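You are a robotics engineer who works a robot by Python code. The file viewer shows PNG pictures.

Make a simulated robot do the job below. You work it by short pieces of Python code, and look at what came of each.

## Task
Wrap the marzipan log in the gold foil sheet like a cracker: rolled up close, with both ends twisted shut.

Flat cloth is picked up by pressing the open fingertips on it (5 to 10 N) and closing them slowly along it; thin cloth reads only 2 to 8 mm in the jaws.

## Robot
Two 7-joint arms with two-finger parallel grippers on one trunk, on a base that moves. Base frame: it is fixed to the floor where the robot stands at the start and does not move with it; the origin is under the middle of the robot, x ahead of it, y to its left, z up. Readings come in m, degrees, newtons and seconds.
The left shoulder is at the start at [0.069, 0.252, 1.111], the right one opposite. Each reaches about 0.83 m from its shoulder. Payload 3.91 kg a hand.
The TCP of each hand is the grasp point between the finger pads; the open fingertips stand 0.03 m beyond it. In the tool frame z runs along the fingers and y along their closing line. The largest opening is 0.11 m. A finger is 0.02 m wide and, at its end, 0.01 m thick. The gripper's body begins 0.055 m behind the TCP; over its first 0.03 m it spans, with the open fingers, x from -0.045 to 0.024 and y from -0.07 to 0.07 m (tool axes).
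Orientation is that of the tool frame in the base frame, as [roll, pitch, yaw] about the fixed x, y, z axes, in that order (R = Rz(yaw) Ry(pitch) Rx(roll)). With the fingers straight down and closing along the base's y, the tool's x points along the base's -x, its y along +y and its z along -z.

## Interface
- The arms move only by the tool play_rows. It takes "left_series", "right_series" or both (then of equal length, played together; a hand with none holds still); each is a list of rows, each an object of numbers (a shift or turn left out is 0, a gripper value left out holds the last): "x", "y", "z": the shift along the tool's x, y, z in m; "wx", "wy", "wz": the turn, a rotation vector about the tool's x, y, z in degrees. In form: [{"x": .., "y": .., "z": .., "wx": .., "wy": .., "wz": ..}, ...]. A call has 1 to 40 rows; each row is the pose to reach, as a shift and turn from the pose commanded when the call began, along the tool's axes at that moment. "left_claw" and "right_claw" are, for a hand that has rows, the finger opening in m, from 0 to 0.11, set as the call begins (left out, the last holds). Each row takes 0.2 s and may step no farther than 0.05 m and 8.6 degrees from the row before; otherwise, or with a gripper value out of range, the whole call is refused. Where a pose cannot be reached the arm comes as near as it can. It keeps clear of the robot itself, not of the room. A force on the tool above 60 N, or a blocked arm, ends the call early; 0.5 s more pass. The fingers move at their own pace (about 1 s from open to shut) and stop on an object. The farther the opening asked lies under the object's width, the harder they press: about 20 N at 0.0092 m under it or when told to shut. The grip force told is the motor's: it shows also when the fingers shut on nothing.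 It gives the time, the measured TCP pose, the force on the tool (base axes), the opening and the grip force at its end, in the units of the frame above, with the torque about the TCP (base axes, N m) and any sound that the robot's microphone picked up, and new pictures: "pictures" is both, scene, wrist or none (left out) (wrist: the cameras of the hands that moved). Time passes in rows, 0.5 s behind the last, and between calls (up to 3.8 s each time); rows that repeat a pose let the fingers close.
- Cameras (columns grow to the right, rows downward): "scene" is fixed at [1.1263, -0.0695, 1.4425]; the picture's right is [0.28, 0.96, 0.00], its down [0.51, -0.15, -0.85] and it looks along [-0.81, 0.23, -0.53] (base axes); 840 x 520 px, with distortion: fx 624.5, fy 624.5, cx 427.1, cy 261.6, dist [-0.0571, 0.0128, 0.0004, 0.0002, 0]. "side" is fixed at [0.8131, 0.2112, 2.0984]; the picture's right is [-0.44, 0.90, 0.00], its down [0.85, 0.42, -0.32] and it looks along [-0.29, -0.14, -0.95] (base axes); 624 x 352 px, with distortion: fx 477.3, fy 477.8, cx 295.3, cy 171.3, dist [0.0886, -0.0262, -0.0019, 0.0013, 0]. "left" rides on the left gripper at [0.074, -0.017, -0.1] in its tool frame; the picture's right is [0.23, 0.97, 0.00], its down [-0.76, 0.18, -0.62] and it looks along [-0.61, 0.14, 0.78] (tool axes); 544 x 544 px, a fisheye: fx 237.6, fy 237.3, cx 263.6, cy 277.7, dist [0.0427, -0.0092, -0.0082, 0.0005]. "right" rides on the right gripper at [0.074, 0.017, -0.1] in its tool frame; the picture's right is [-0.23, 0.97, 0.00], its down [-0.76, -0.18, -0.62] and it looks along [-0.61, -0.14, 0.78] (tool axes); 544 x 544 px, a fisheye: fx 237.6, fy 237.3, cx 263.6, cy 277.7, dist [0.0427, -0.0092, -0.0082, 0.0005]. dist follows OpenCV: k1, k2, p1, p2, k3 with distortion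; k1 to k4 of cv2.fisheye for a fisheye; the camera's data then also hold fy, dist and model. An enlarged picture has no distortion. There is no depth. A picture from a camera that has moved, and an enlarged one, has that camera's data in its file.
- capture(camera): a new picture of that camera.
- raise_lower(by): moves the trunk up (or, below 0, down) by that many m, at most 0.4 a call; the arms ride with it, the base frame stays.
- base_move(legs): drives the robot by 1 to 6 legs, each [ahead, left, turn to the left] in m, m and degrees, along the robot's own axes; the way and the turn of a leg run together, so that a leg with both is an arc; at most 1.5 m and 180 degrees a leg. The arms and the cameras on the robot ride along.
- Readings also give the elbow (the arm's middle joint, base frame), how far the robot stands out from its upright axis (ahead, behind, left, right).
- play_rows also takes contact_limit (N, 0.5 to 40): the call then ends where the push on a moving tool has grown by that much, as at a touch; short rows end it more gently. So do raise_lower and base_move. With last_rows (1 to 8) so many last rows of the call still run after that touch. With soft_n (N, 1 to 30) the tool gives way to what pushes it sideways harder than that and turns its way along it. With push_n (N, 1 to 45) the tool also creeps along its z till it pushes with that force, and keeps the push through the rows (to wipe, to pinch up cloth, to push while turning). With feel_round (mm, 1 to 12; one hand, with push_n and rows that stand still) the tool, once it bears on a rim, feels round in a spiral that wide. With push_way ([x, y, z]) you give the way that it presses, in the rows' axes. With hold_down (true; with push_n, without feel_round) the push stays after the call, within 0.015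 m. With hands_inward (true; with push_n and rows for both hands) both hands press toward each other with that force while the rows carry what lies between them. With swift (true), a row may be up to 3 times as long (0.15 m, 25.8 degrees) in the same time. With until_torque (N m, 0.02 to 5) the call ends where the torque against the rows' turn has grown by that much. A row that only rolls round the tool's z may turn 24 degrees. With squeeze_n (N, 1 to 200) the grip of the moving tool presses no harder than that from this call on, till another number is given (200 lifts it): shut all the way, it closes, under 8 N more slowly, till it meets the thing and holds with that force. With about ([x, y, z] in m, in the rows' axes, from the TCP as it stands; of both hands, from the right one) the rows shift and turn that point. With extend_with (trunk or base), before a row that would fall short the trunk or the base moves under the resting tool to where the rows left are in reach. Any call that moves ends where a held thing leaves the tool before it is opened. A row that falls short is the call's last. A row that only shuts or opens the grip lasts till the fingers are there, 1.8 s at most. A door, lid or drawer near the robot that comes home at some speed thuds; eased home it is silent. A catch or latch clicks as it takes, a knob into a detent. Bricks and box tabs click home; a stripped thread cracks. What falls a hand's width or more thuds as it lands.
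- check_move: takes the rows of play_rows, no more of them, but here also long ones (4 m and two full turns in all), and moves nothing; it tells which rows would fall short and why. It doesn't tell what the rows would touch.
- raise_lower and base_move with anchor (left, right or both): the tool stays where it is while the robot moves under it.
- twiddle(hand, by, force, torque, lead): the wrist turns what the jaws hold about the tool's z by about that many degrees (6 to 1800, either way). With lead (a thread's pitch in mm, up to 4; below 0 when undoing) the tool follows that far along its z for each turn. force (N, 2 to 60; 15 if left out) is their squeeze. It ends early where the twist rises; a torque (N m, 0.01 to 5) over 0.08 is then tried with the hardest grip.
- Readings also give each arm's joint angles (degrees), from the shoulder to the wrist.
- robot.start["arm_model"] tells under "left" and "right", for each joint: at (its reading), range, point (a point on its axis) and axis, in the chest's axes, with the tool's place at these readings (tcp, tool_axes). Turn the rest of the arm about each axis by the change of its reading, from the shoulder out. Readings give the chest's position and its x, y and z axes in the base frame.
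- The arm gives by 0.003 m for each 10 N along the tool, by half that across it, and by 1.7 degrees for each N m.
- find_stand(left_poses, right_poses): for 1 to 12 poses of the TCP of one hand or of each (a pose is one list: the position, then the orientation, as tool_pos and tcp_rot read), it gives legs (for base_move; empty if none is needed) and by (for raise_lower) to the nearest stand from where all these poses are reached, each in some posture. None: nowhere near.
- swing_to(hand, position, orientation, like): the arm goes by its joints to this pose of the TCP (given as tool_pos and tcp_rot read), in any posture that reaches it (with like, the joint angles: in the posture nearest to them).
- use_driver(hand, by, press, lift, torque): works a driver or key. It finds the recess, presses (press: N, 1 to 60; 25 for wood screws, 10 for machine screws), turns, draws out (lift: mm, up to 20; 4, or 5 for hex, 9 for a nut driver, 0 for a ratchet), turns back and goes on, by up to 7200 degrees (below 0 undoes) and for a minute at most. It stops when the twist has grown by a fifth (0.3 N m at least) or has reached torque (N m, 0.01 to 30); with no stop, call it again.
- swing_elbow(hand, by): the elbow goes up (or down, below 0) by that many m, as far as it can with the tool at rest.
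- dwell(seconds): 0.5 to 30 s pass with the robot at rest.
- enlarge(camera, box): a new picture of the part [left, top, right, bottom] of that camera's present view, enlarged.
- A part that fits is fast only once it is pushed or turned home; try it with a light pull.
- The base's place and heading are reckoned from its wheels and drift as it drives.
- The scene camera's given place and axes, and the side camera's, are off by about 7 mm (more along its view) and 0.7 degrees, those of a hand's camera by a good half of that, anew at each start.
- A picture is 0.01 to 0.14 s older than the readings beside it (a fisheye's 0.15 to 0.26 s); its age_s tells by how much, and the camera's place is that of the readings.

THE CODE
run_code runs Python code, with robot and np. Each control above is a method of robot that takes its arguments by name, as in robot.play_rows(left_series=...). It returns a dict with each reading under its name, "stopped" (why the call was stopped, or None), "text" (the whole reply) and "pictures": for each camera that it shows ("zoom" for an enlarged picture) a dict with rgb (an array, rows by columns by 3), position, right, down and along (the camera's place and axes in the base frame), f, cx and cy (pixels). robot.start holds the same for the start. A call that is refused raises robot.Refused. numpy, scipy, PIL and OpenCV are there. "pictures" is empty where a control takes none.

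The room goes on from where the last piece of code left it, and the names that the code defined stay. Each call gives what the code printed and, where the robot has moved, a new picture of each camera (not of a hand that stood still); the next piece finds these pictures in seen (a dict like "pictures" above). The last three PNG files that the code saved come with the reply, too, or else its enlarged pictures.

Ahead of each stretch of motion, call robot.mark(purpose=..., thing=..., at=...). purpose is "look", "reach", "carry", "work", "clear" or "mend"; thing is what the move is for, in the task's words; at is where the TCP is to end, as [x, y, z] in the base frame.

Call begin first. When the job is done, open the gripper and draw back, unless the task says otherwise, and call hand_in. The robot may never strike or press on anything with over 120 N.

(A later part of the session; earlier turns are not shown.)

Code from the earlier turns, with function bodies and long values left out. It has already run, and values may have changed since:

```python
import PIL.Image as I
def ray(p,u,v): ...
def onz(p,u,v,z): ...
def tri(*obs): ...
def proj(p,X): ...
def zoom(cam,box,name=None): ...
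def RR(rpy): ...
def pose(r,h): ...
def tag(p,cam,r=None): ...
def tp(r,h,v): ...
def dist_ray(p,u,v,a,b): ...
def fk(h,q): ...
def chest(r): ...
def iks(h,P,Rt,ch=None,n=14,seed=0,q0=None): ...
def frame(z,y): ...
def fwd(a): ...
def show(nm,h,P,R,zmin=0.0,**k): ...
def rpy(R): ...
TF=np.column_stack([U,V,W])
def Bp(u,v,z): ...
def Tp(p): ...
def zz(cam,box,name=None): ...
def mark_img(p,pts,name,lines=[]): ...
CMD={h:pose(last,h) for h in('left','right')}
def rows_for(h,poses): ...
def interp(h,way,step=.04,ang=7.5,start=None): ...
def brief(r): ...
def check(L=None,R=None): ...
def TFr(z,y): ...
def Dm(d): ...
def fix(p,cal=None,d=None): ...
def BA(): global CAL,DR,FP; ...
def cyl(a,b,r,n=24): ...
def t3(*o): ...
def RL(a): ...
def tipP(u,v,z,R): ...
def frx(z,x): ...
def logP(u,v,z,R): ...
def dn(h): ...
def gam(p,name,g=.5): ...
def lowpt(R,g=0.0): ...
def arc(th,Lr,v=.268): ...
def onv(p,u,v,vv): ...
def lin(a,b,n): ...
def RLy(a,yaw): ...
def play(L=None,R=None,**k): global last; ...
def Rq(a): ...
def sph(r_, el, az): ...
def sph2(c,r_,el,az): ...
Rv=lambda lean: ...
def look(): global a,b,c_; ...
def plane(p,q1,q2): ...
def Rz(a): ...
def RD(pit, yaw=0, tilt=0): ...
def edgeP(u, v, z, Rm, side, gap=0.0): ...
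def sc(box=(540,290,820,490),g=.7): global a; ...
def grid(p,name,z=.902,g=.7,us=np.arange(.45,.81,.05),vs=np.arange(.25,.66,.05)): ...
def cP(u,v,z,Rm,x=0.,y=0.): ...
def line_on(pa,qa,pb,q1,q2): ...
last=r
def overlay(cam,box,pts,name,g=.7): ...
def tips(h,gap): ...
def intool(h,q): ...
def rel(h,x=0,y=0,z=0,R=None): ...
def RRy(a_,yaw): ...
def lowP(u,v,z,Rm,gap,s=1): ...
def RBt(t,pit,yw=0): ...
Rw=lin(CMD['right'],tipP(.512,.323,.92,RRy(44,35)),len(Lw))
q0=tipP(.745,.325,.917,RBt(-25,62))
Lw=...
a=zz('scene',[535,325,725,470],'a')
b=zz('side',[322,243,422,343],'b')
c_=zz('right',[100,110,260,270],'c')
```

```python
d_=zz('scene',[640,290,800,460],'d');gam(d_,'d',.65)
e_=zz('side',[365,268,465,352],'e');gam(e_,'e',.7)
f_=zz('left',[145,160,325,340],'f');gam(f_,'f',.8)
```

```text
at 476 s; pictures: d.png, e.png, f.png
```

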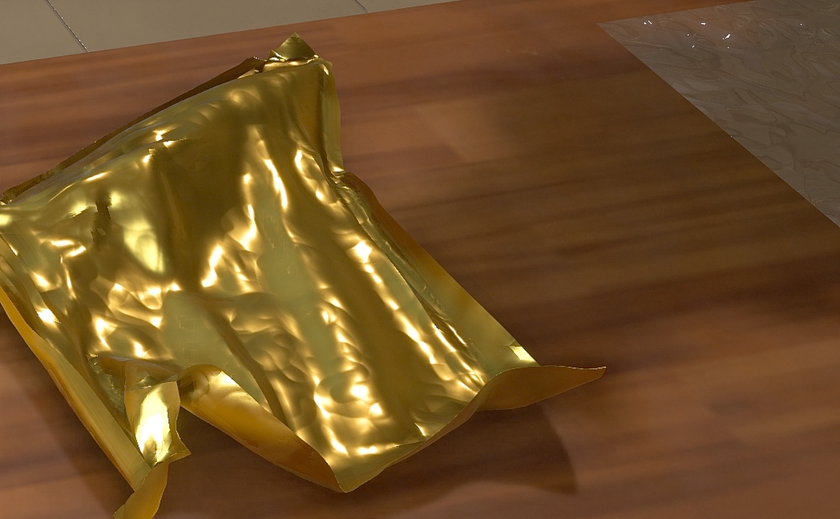

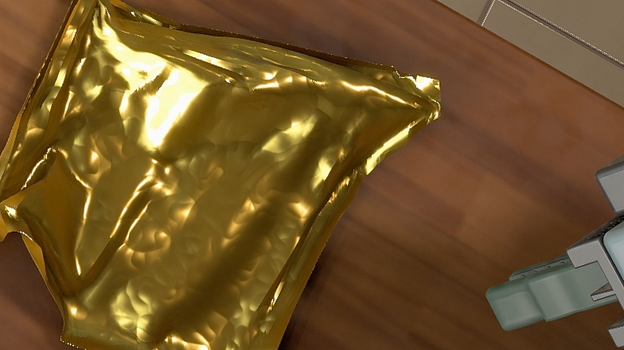

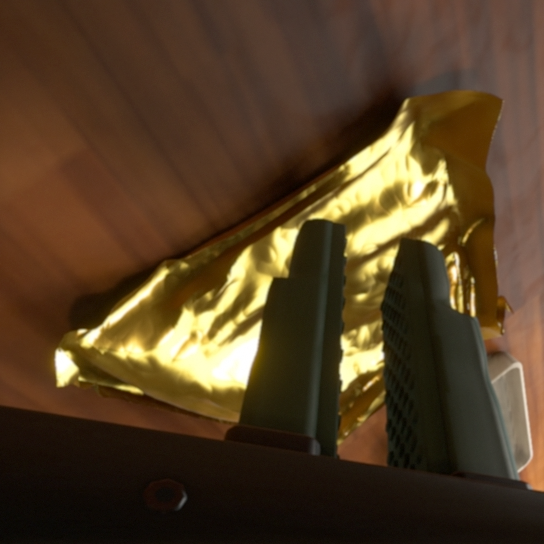

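```python
a=zz('scene',[585,395,690,465],'a');gam(a,'a',.6)
b=zz('scene',[540,325,640,400],'b');gam(b,'b',.6)
c_=zz('right',[165,170,255,260],'c');gam(c_,'c',.55)
```

```text
at 476 s; pictures: a.png, b.png, c.png
```

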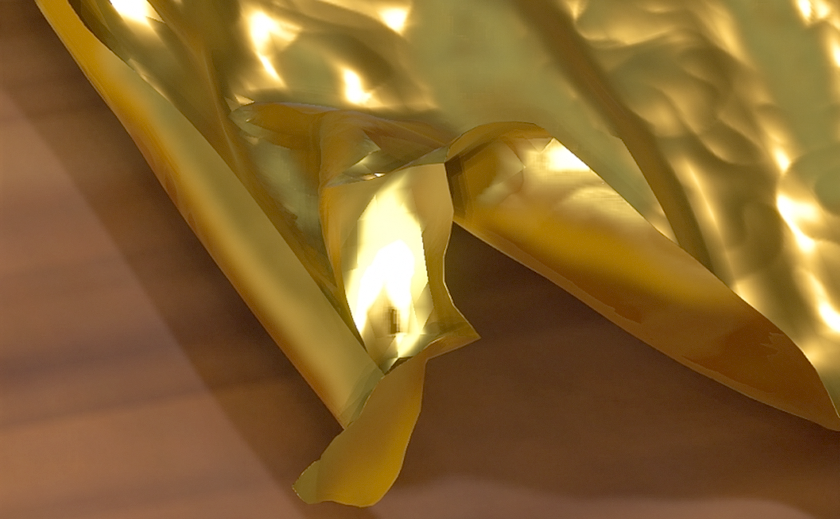

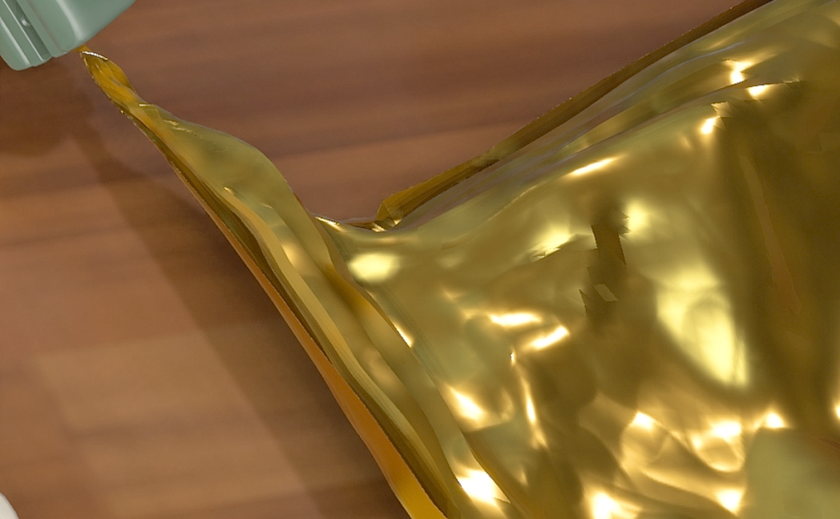

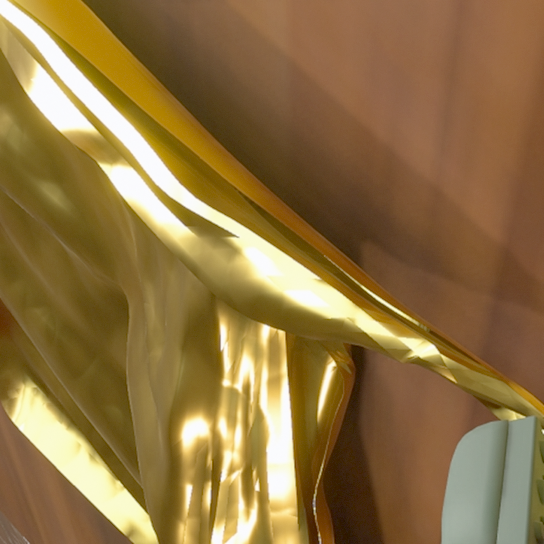

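```python
def RW(h,t,pit=90,yw=0):   # jaws along u, hand leaning in from its own side by t degrees, camera on the outer side
    return RBt(-t,pit,yw) if h=='left' else RBt(t,pit,yw)@np.diag([-1,-1,1.])
print(np.round(TF.T@RW('right',30),2))
q0=tipP(.511,.322,.918,RRy(44,35))
Rw=[q0]+interp('right',[tipP(.497,.312,.94,RRy(44,35))+(.016,),tipP(.55,.31,.985,RRy(62,25)),tipP(.648,.325,.985,RW('right',28))],start=q0)
Lw=[CMD['left']]*3+interp('left',[tipP(.645,.425,.985,RW('left',24))],step=.025)
print(len(Rw),len(Lw),robot.check_move(left_series=rows_for('left',Lw+[Lw[-1]]*(len(Rw)-len(Lw))),right_series=rows_for('right',Rw))['text'][:400])
```

```text
[[ 0.   -1.    0.  ]
 [-0.87  0.    0.5 ]
 [-0.5  -0.   -0.87]]
12 10 every row is in reach
at 476 s; pictures: scene, side
```

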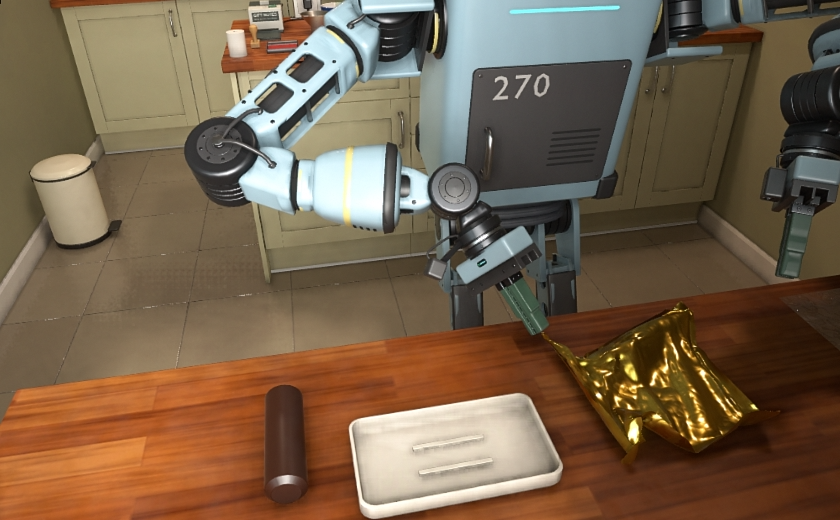

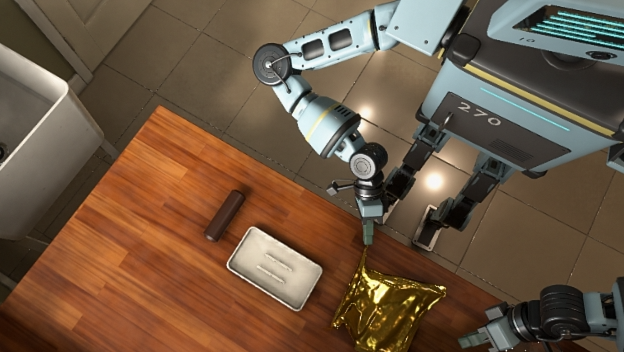

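```python
robot.mark(purpose='reach',thing='right hem of the gold foil sheet',at=list(map(float,Rw[-1][0])))
r=play(R=Rw[:3],right_claw=.008)
r=play(L=Lw[3:],R=Rw[3:],left_claw=.07,right_claw=.07)
a=zz('scene',[535,325,725,470],'a');gam(a,'a',.65)
c_=zz('right',[160,130,380,350],'c');gam(c_,'c',.6)
b=zz('left',[160,130,380,350],'b');gam(b,'b',.6)
```

```text
t 477.3 stopped None
left uvz [0.6058 0.5901 1.0547] z [ 0.47 -0.33 -0.82] y [ 0.67 -0.47  0.57] F [ 0.3 -0.6  0.9] M [-0.02  0.01  0.  ] gap 0.0117 0.1 q [124.9, 42.7, -125.3, 115.4, 69.9, -38.4, -41.4]
right uvz [0.4811 0.2984 0.96  ] z [ 0.59  0.42 -0.69] y [-0.57 -0.4  -0.72] F [-0.4  0.1 -0.2] M [0.02 0.01 0.01] gap 0.0088 0.1 q [62.5, 56.9, -82.0, 137.6, -159.0, 57.8, 145.7]
  > right joints allow a turn about the tool's z of: [100.0, -330.0]
t 479.7 stopped None
left uvz [0.6466 0.4379 1.0141] z [-0.   -0.41 -0.91] y [ 1. -0. -0.] F [-0.1 -0.4 -0.6] M [ 0.02  0.01 -0.02] gap 0.0701 0.0 q [107.2, 14.2, -109.5, 72.4, 117.1, -55.7, -41.3]
right uvz [0.6478 0.3116 1.0108] z [-0.    0.47 -0.88] y [-1. -0. -0.] F [ 0.2 -0.7  0.5] M [0.04 0.   0.02] gap 0.0695 0.2 q [79.9, 31.8, -65.9, 80.7, -90.0, 79.1, 132.8]
  > left joints allow a turn about the tool's z of: [130.0, -230.0]
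  > right joints allow a turn about the tool's z of: [40.0, -300.0]
at 480 s; pictures: scene, right, left, side, a.png, c.png, b.png
```

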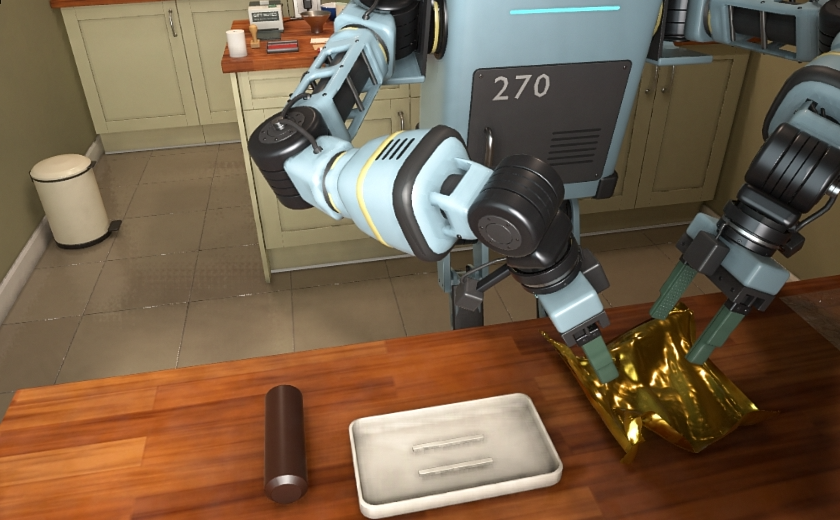

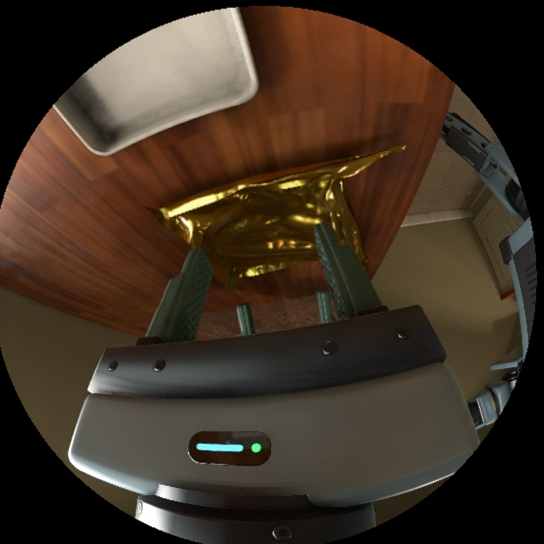

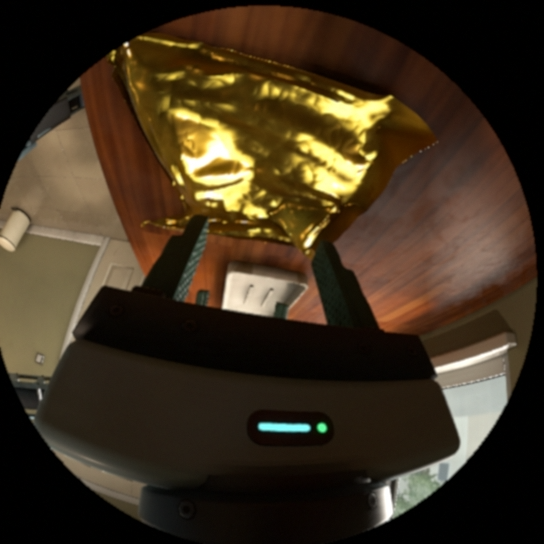

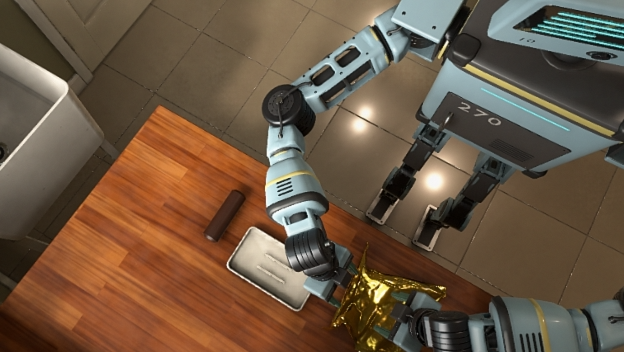

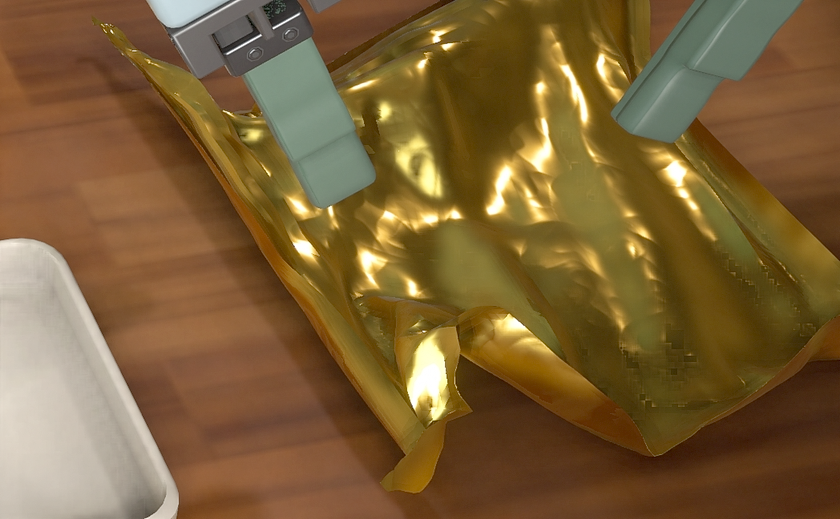

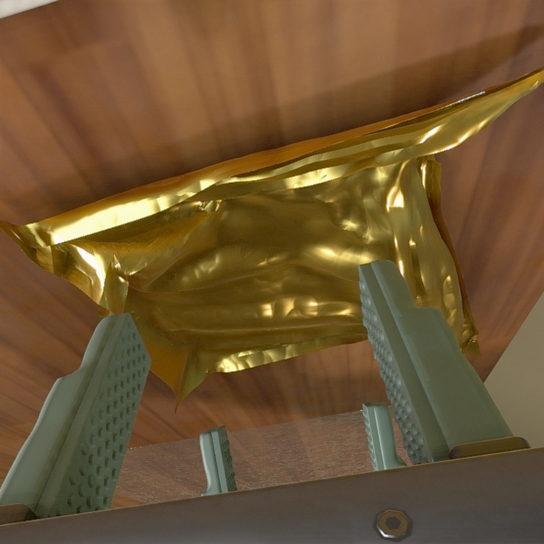

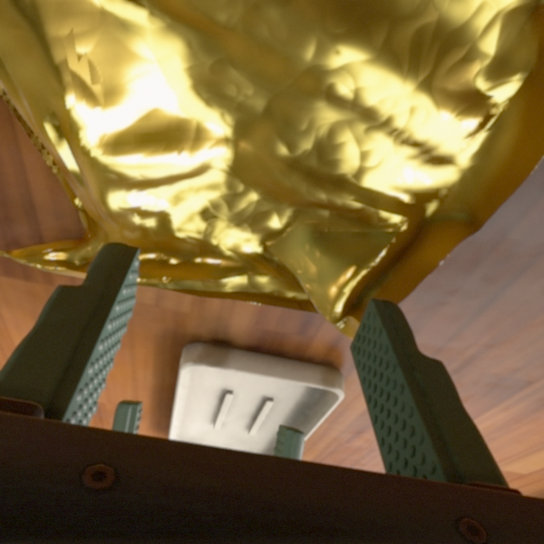

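```python
c_=zz('right',[215,140,335,260],'c');gam(c_,'c',.55)
b=zz('left',[200,170,320,290],'b');gam(b,'b',.7)
d_=zz('right',[300,125,410,235],'d');gam(d_,'d',.55)
```

```text
at 480 s; pictures: c.png, b.png, d.png
```

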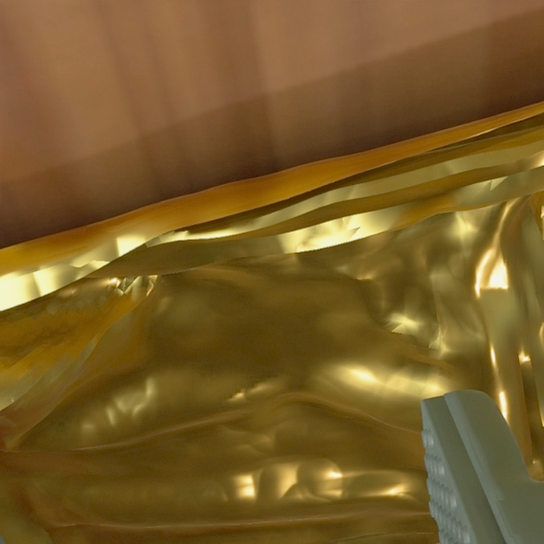

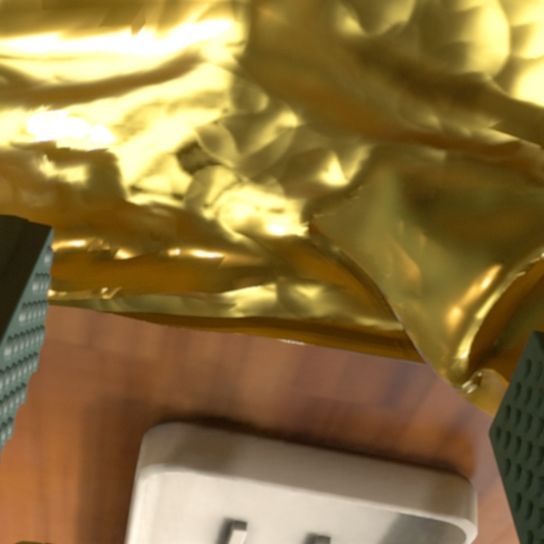

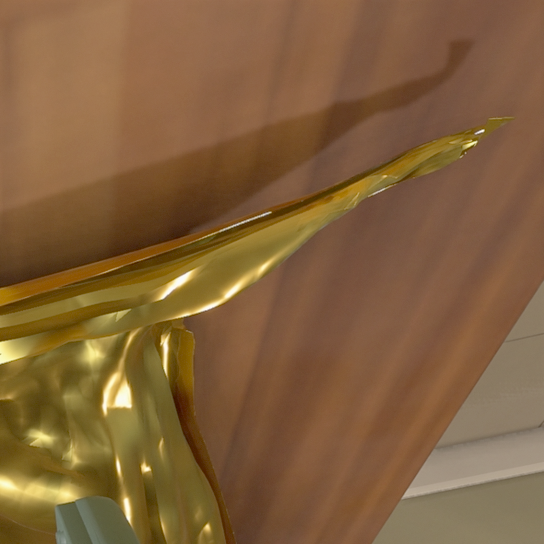

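```python
print(Tp(fix(c_)['position']),Tp(fix(b)['position']))
for nm,qs,l in[('lip top',[(165,231),(300,196),(440,152)],((160,322),(420,364))),
               ('lip top b',[(440,152),(540,112)],((55,305),(160,322))),
               ('outer foot',[(100,222),(250,183),(400,145),(540,102)],None),
               ('inner crest',[(150,276),(290,252),(440,213),(540,193)],((60,247),(230,255)))]:
    for q in qs:
        if l: print(nm,q,line_on(c_,q,b,*l))
        else: print(nm,q,Tp(onz(fix(c_),*q,.905)),Tp(onz(fix(c_),*q,.912)))
e_=zz('side',[322,243,422,343],'e');grid(e_,'e',z=.915,us=np.arange(.56,.76,.04),vs=np.arange(.3,.42,.02))
```

```text
[0.629  0.198  1.0609] [0.6299 0.5394 1.0779]
lip top (165, 231) [0.6518 0.3307 0.9204]
lip top (300, 196) [0.6251 0.3295 0.9208]
lip top (440, 152) [0.5988 0.3274 0.9205]
lip top b (440, 152) [0.5988 0.3274 0.9205]
lip top b (540, 112) [0.5809 0.3248 0.9194]
outer foot (100, 222) [0.667  0.3388 0.905 ] [0.6653 0.3325 0.912 ]
outer foot (250, 183) [0.6344 0.3381 0.905 ] [0.6341 0.3318 0.912 ]
outer foot (400, 145) [0.6035 0.3376 0.905 ] [0.6046 0.3313 0.912 ]
outer foot (540, 102) [0.5762 0.3355 0.905 ] [0.5786 0.3293 0.912 ]
inner crest (150, 276) [0.66   0.3524 0.9095]
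inner crest (290, 252) [0.6287 0.35   0.914 ]
inner crest (440, 213) [0.5977 0.3457 0.9169]
inner crest (540, 193) [0.5786 0.3439 0.9194]
at 480 s; pictures: e.png
```

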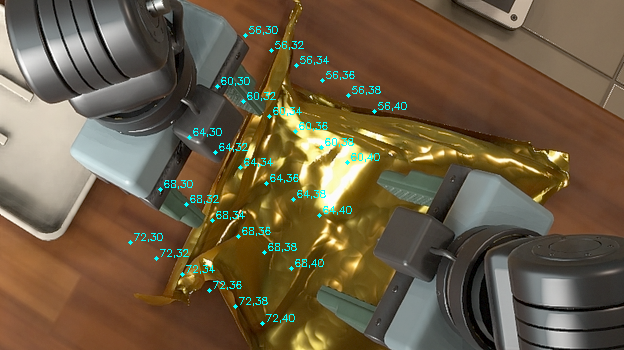

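```python
RWl=RW('left',24);RWr=RW('right',38)
Lw=interp('left',[cP(.637,.43,.93,RWl,.01,0)+(.025,),cP(.637,.43,.8965,RWl,.01,0)+(.009,)])
Rw=interp('right',[cP(.617,.334,.945,RWr,.01,0)+(.012,)])
print(robot.check_move(left_series=rows_for('left',Lw),right_series=rows_for('right',Rw+[Rw[-1]]*(len(Lw)-len(Rw))))['text'][:300])
robot.mark(purpose='work',thing='right hem of the gold foil sheet, spreading it',at=list(map(float,Rw[-1][0])))
r=play(L=Lw,R=Rw,right_claw=.045)
c_=zz('right',[200,130,350,280],'c');gam(c_,'c',.55)
a=zz('scene',[535,325,725,470],'a');gam(a,'a',.65)
```

```text
every row is in reach
t 481.6 stopped None
left uvz [0.6374 0.4331 0.9333] z [-0.   -0.41 -0.91] y [ 1.   -0.01  0.  ] F [0.2 0.8 4.9] M [ 0.01 -0.03  0.02] gap 0.0701 0.3 q [99.6, 12.3, -112.1, 70.1, 112.9, -49.0, -42.3]
right uvz [0.6205 0.3239 0.9754] z [-0.    0.62 -0.79] y [-1. -0.  0.] F [-0.2 -0.  -0.1] M [-0.02  0.01  0.01] gap 0.0453 0.1 q [70.9, 35.8, -62.8, 87.0, -86.9, 69.9, 130.1]
  > left joints allow a turn about the tool's z of: [130.0, -240.0]
  > right joints allow a turn about the tool's z of: [40.0, -300.0]
at 482 s; pictures: scene, right, left, side, c.png, a.png
```

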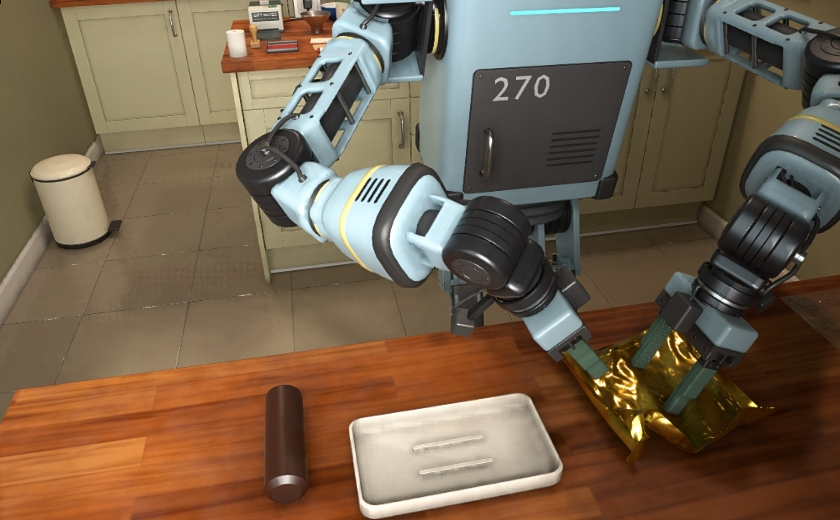

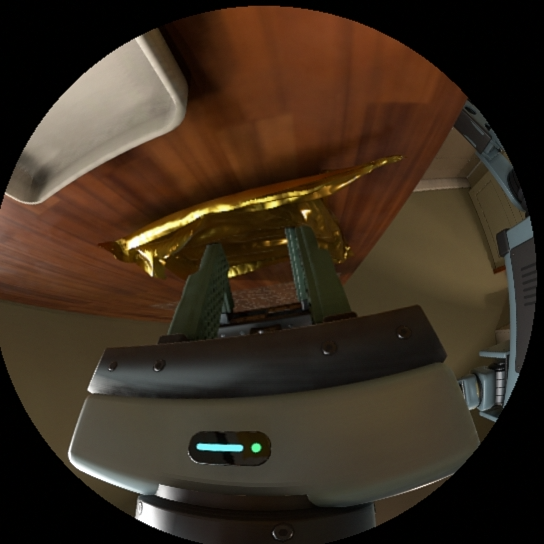

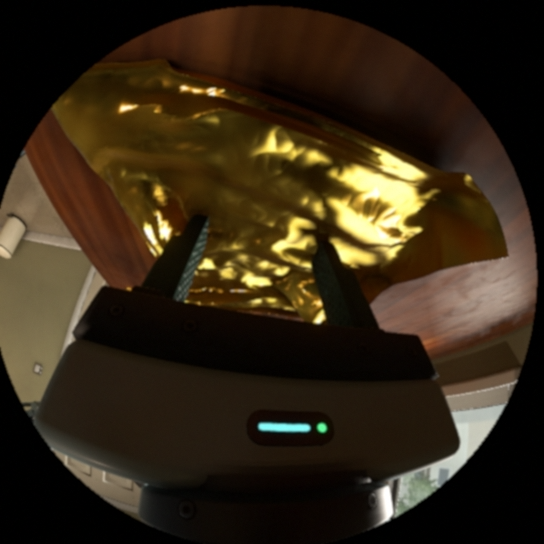

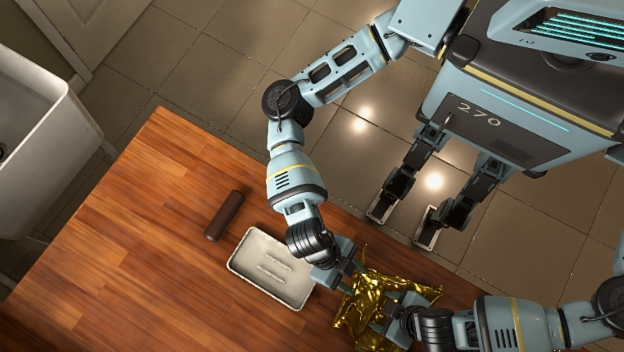

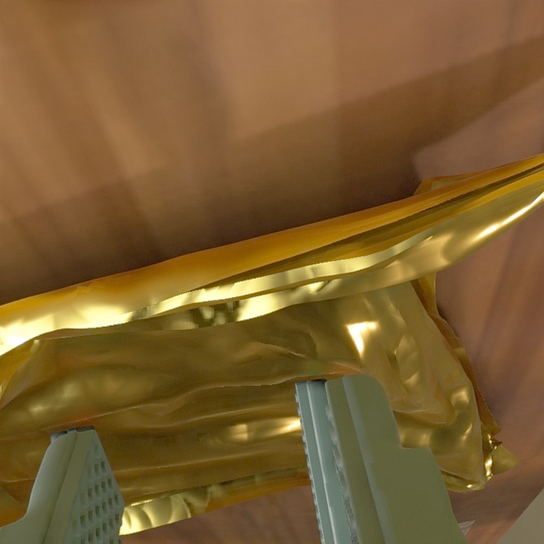

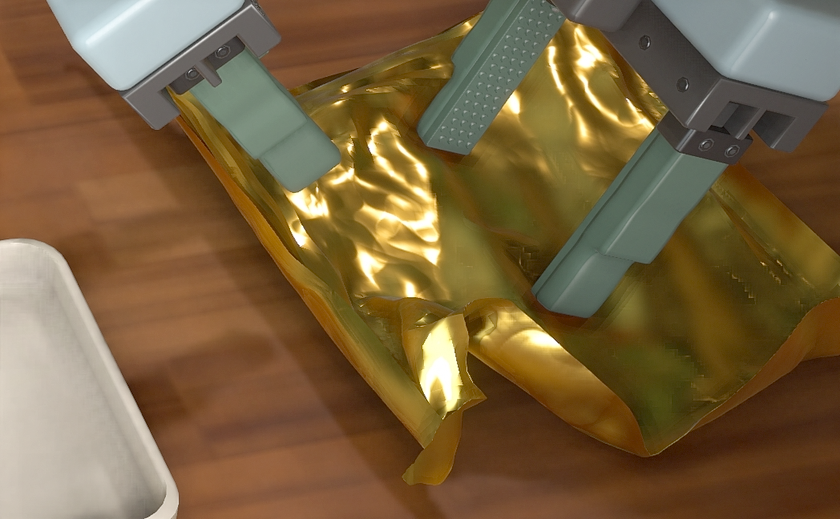

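```python
a=zz('scene',[565,345,635,425],'a');gam(a,'a',.6)
e_=zz('side',[335,258,385,318],'e');gam(e_,'e',.7)
print(Tp(tp(last,'right',[.01,0,.03])),Tp(tp(last,'left',[.01,0,.03])))
```

```text
[0.6205 0.3345 0.9456] [0.6374 0.43   0.9018]
at 482 s; pictures: a.png, e.png
```

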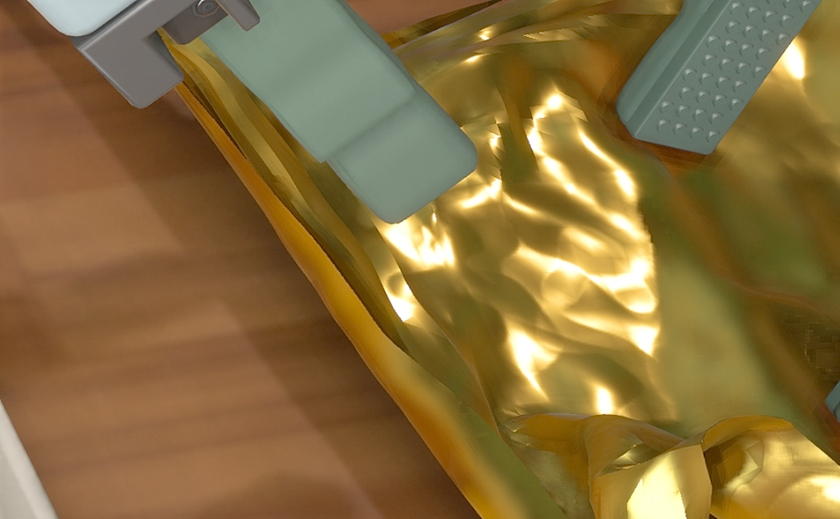

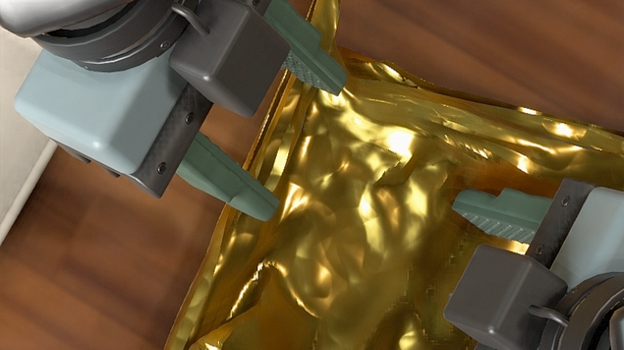

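```python
for nm,qs,l in[('lip top',[(200,288),(300,256),(400,220),(480,190)],((185,85),(385,335))),
               ('crest1',[(200,300),(300,282),(380,260)],((215,75),(385,305))),
               ('crest2',[(200,325),(300,300),(400,278)],((300,160),(400,300)))]:
    for q in qs: print(nm,q,line_on(c_,q,a,*l))
print('side', [np.round(Tp(onz(fix(e_),x,y,.92)),4) for x,y in[(285,75),(250,150),(215,235)]])
```

```text
lip top (200, 288) [0.6176 0.3238 0.9267]
lip top (300, 256) [0.5983 0.3218 0.9262]
lip top (400, 220) [0.5799 0.3208 0.9244]
lip top (480, 190) [0.5657 0.3203 0.9225]
crest1 (200, 300) [0.6189 0.3308 0.9248]
crest1 (300, 282) [0.599  0.3271 0.9281]
crest1 (380, 260) [0.584 0.326 0.928]
crest2 (200, 325) [0.6197 0.3316 0.9297]
crest2 (300, 300) [0.5996 0.3303 0.9299]
crest2 (400, 278) [0.5808 0.3285 0.931 ]
side [array([0.5954, 0.3252, 0.92  ]), array([0.6291, 0.3274, 0.92  ]), array([0.6657, 0.3315, 0.92  ])]
at 482 s; pictures: none, as the robot has not moved
```

```python
RWr=RW('right',40,90,5)
Rw=interp('right',[cP(.612,.3265,.931,RWr,.01,0)+(.008,),cP(.612,.328,.917,RWr,.01,0)+(.005,),cP(.612,.327,.906,RWr,.01,0)+(.005,),cP(.612,.326,.893,RWr,.01,0)+(.005,)])
r=play(L=[cP(.637,.43,.892,RWl,.01,0)],R=Rw)
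c_=zz('right',[200,170,350,320],'c');gam(c_,'c',.55)
a=zz('scene',[545,335,675,445],'a');gam(a,'a',.65)
```

```text
t 485.1 stopped None
left uvz [0.6369 0.4331 0.9331] z [ 0.   -0.41 -0.91] y [ 1. -0.  0.] F [-0.2  2.7 13.8] M [ 0.07  0.16 -0.02] gap 0.0704 0.0 q [99.9, 12.1, -113.2, 69.7, 114.4, -48.1, -43.2]
right uvz [0.612  0.3125 0.9292] z [-0.06  0.65 -0.76] y [-1.   -0.09 -0.  ] F [-4.7 -2.5 14.2] M [0.1  0.1  0.05] gap 0.0447 0.1 q [66.3, 34.9, -62.6, 81.2, -83.8, 69.0, 117.5]
  > left joints allow a turn about the tool's z of: [130.0, -240.0]
  > right joints allow a turn about the tool's z of: [50.0, -290.0]
at 485 s; pictures: scene, right, side, c.png, a.png
```

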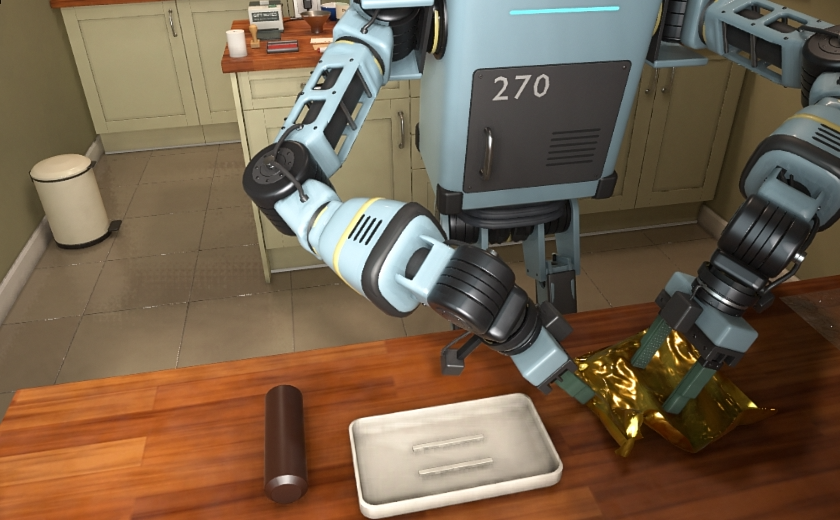

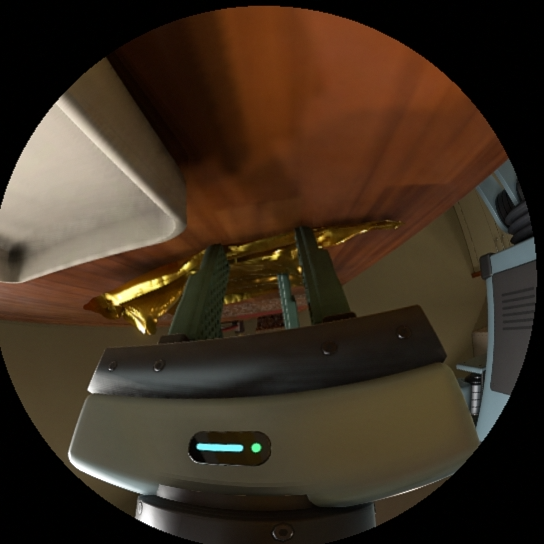

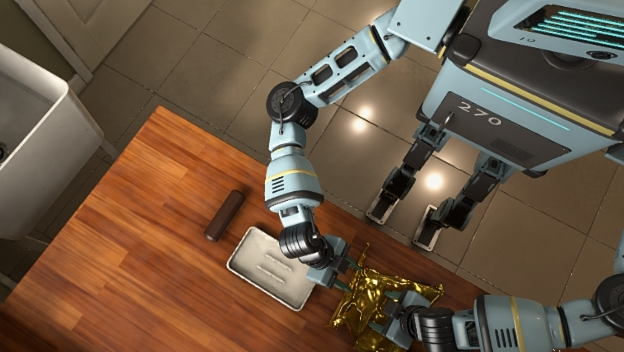

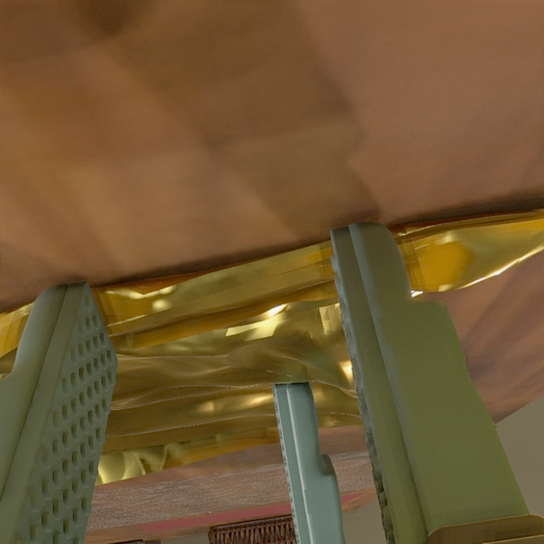

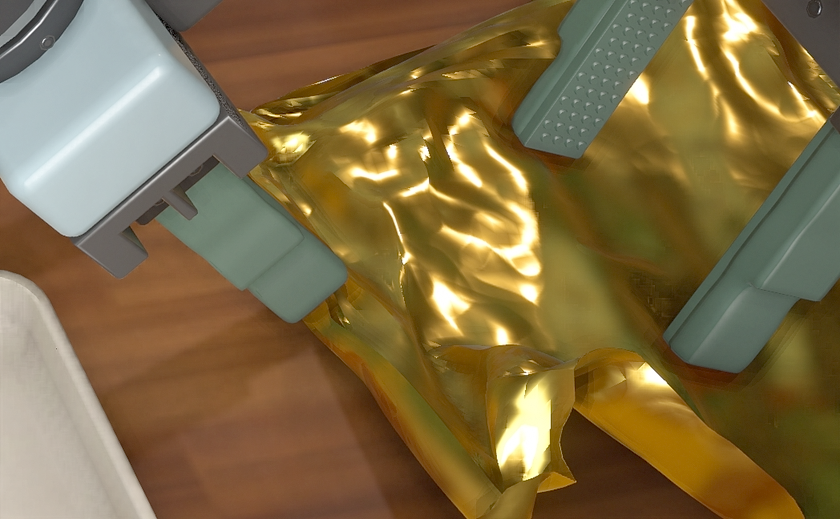

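```python
a=zz('scene',[520,270,830,500],'a');grid(a,'a')
b=zz('side',[300,40,520,200],'b');gam(b,'b',.7)
r=robot.capture(camera='right');I.fromarray(r['pictures']['right']['rgb']).save('c.png')
```

```text
at 485 s; pictures: a.png, b.png, c.png
```

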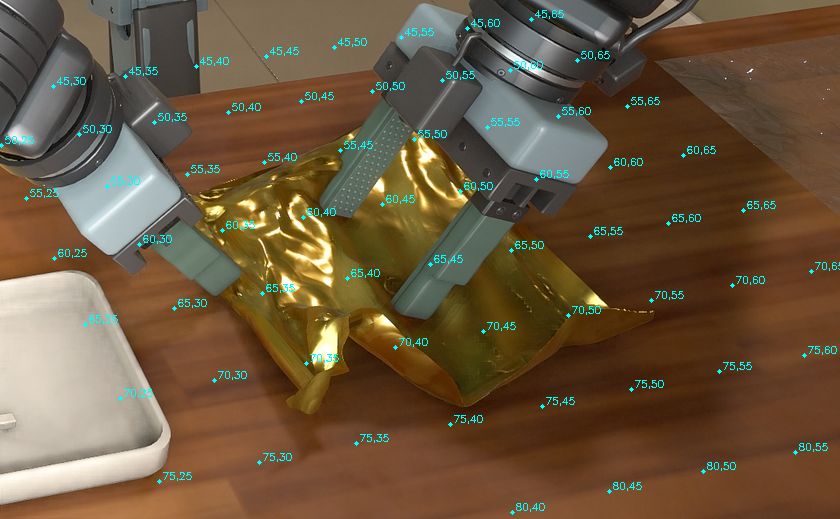

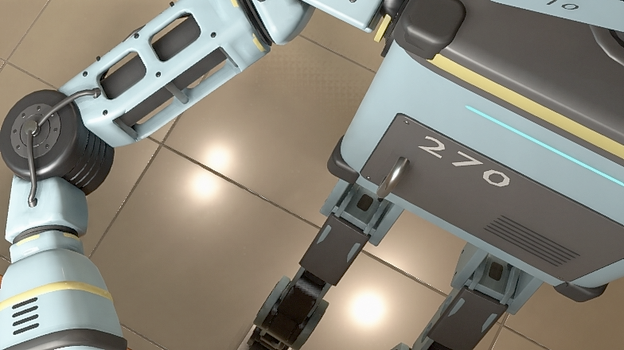

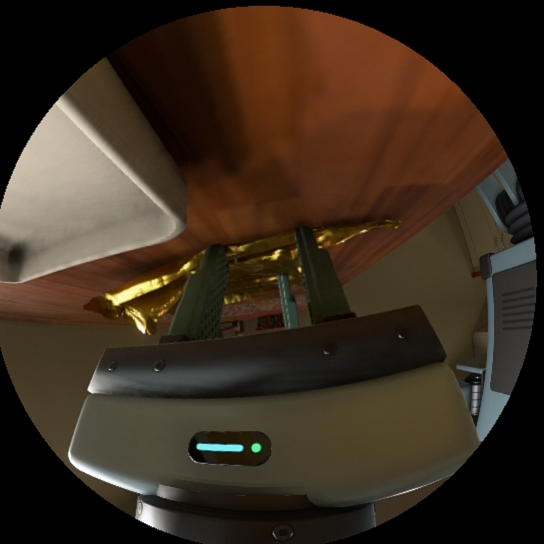

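```python
r=robot.capture(camera='side');P=tag(r['pictures']['side'],'side')
pts=np.array([np.array(proj(fix(P),Bp(u,v,.9))).ravel() for u in(.48,.8) for v in(.25,.62)]);print(pts)
box=[int(pts[:,0].min()),int(pts[:,1].min()),int(pts[:,0].max()),int(min(351,pts[:,1].max()))]
b=zz('side',box,'b');grid(b,'b')
r=robot.capture(camera='left');gam(r['pictures']['left'],'c',.7)
r=robot.capture(camera='scene');gam(r['pictures']['scene'],'a',.8);print(box)
```

```text
[[350.0023 216.5946]
 [487.841  295.2898]
 [284.6368 331.3472]
 [429.7745 426.0824]]
[284, 216, 487, 351]
at 485 s; pictures: b.png, c.png, a.png
```

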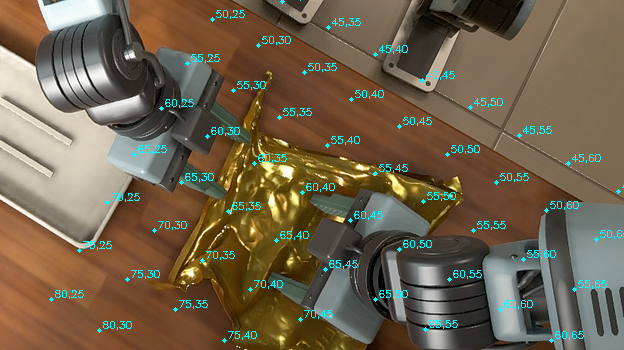

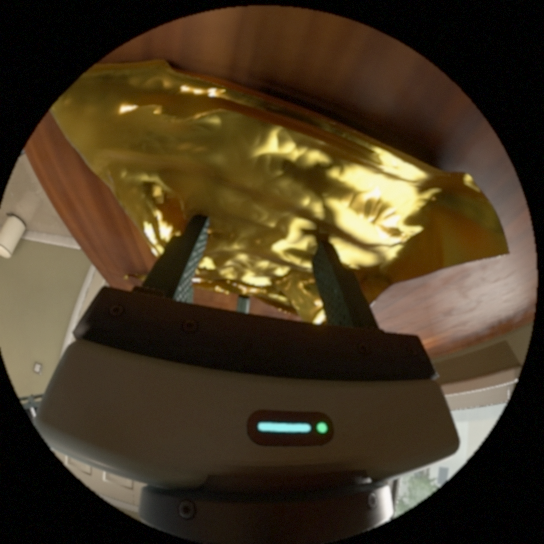

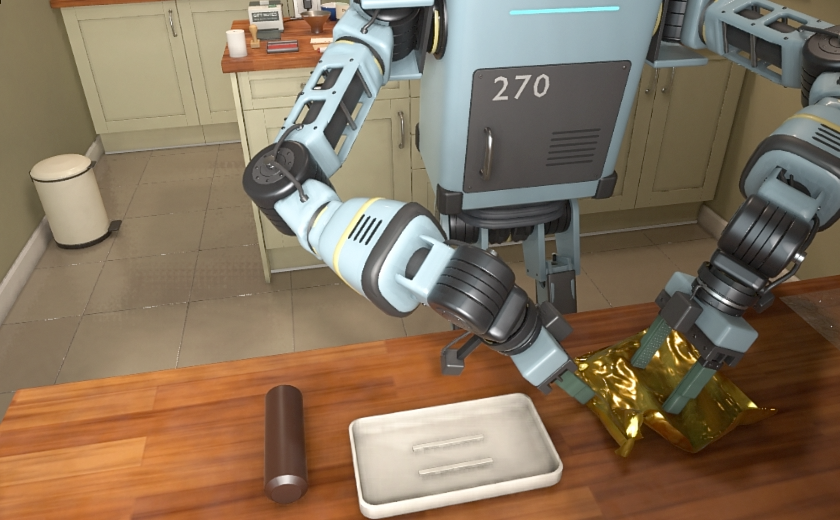

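```python
robot.mark(purpose='work',thing='gold foil sheet (smooth flat)',at=list(cP(.637,.465,.892,RWl,.01,0)[0]))
L=interp('left',[(*cP(.637,.465,.892,RWl,.01,0),.007)])
R=interp('right',[cP(.612,.326,.890,RWr,.01,0)])
play(L,R)
a=zz('scene',[520,270,830,500],'a');grid(a,'a')
b=zz('side',[284,216,487,351],'b');grid(b,'b')
```

```text
t 486.5 stopped None
left uvz [0.6369 0.4656 0.9316] z [ 0.   -0.41 -0.91] y [ 1. -0.  0.] F [-0.2 -3.2 12.1] M [-0.09  0.12  0.03] gap 0.0703 0.0 q [99.9, 17.4, -112.6, 73.6, 113.4, -48.2, -44.7]
right uvz [0.612  0.3124 0.9291] z [-0.06  0.65 -0.76] y [-1.   -0.09 -0.  ] F [-3.9 -1.3 20.1] M [0.2  0.17 0.05] gap 0.0447 0.0 q [66.1, 34.9, -62.5, 81.0, -83.5, 68.9, 117.2]
  > left joints allow a turn about the tool's z of: [130.0, -240.0]
  > right joints allow a turn about the tool's z of: [50.0, -280.0]
at 487 s; pictures: scene, left, side, a.png, b.png
```

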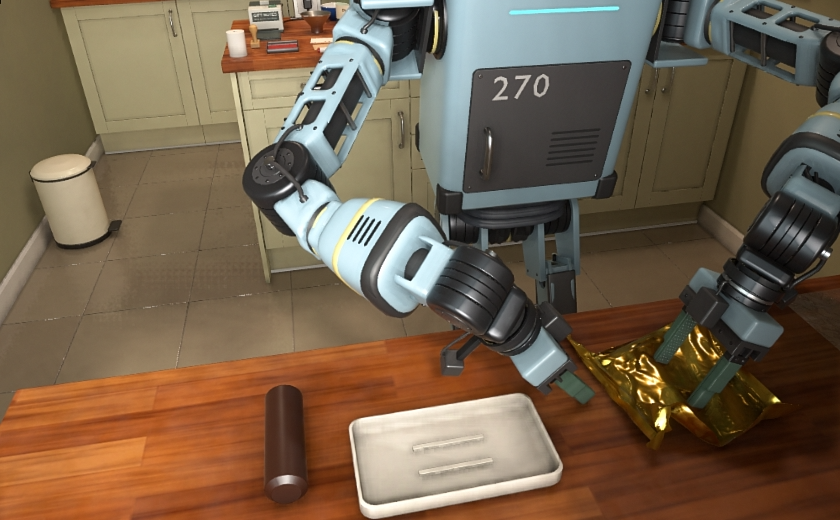

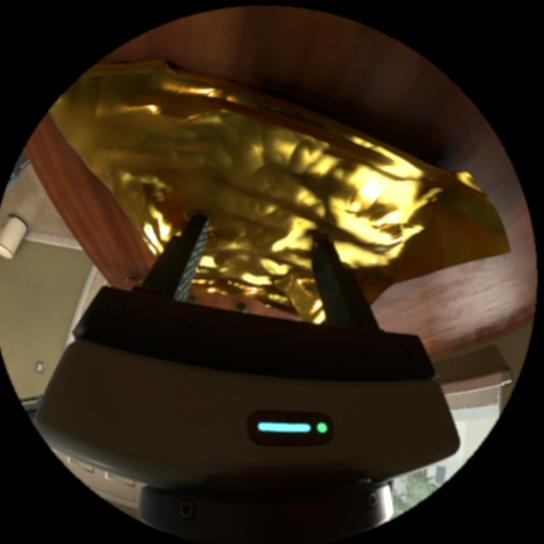

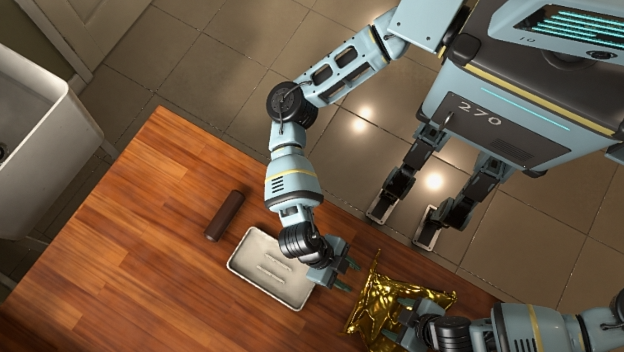

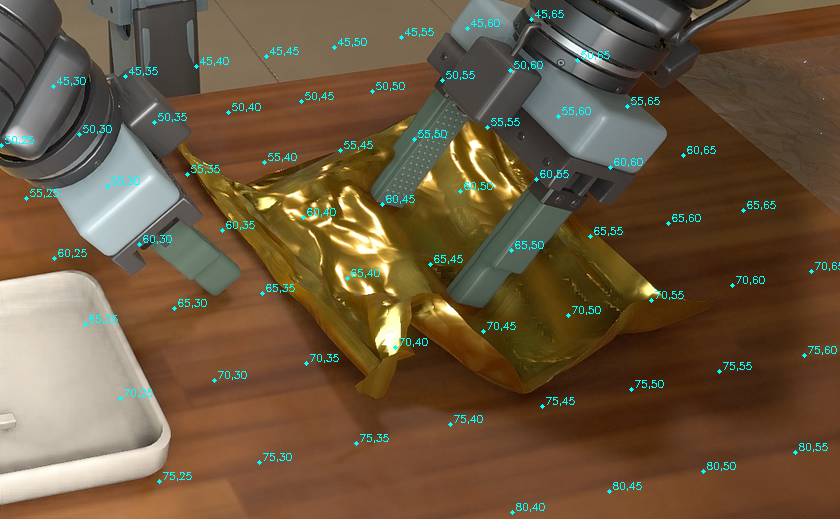

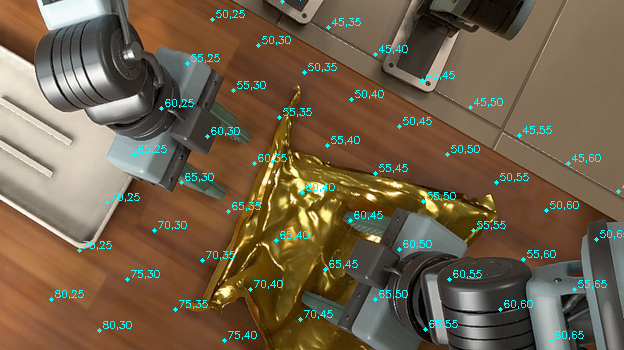

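```python
a=zz('scene',[560,325,720,455],'a');gam(a,'a',.6)
b=zz('side',[330,235,420,345],'b');gam(b,'b',.7)
c=zz('right',[110,200,410,340],'c');gam(c,'c',.6)
```

```text
at 487 s; pictures: a.png, b.png, c.png
```

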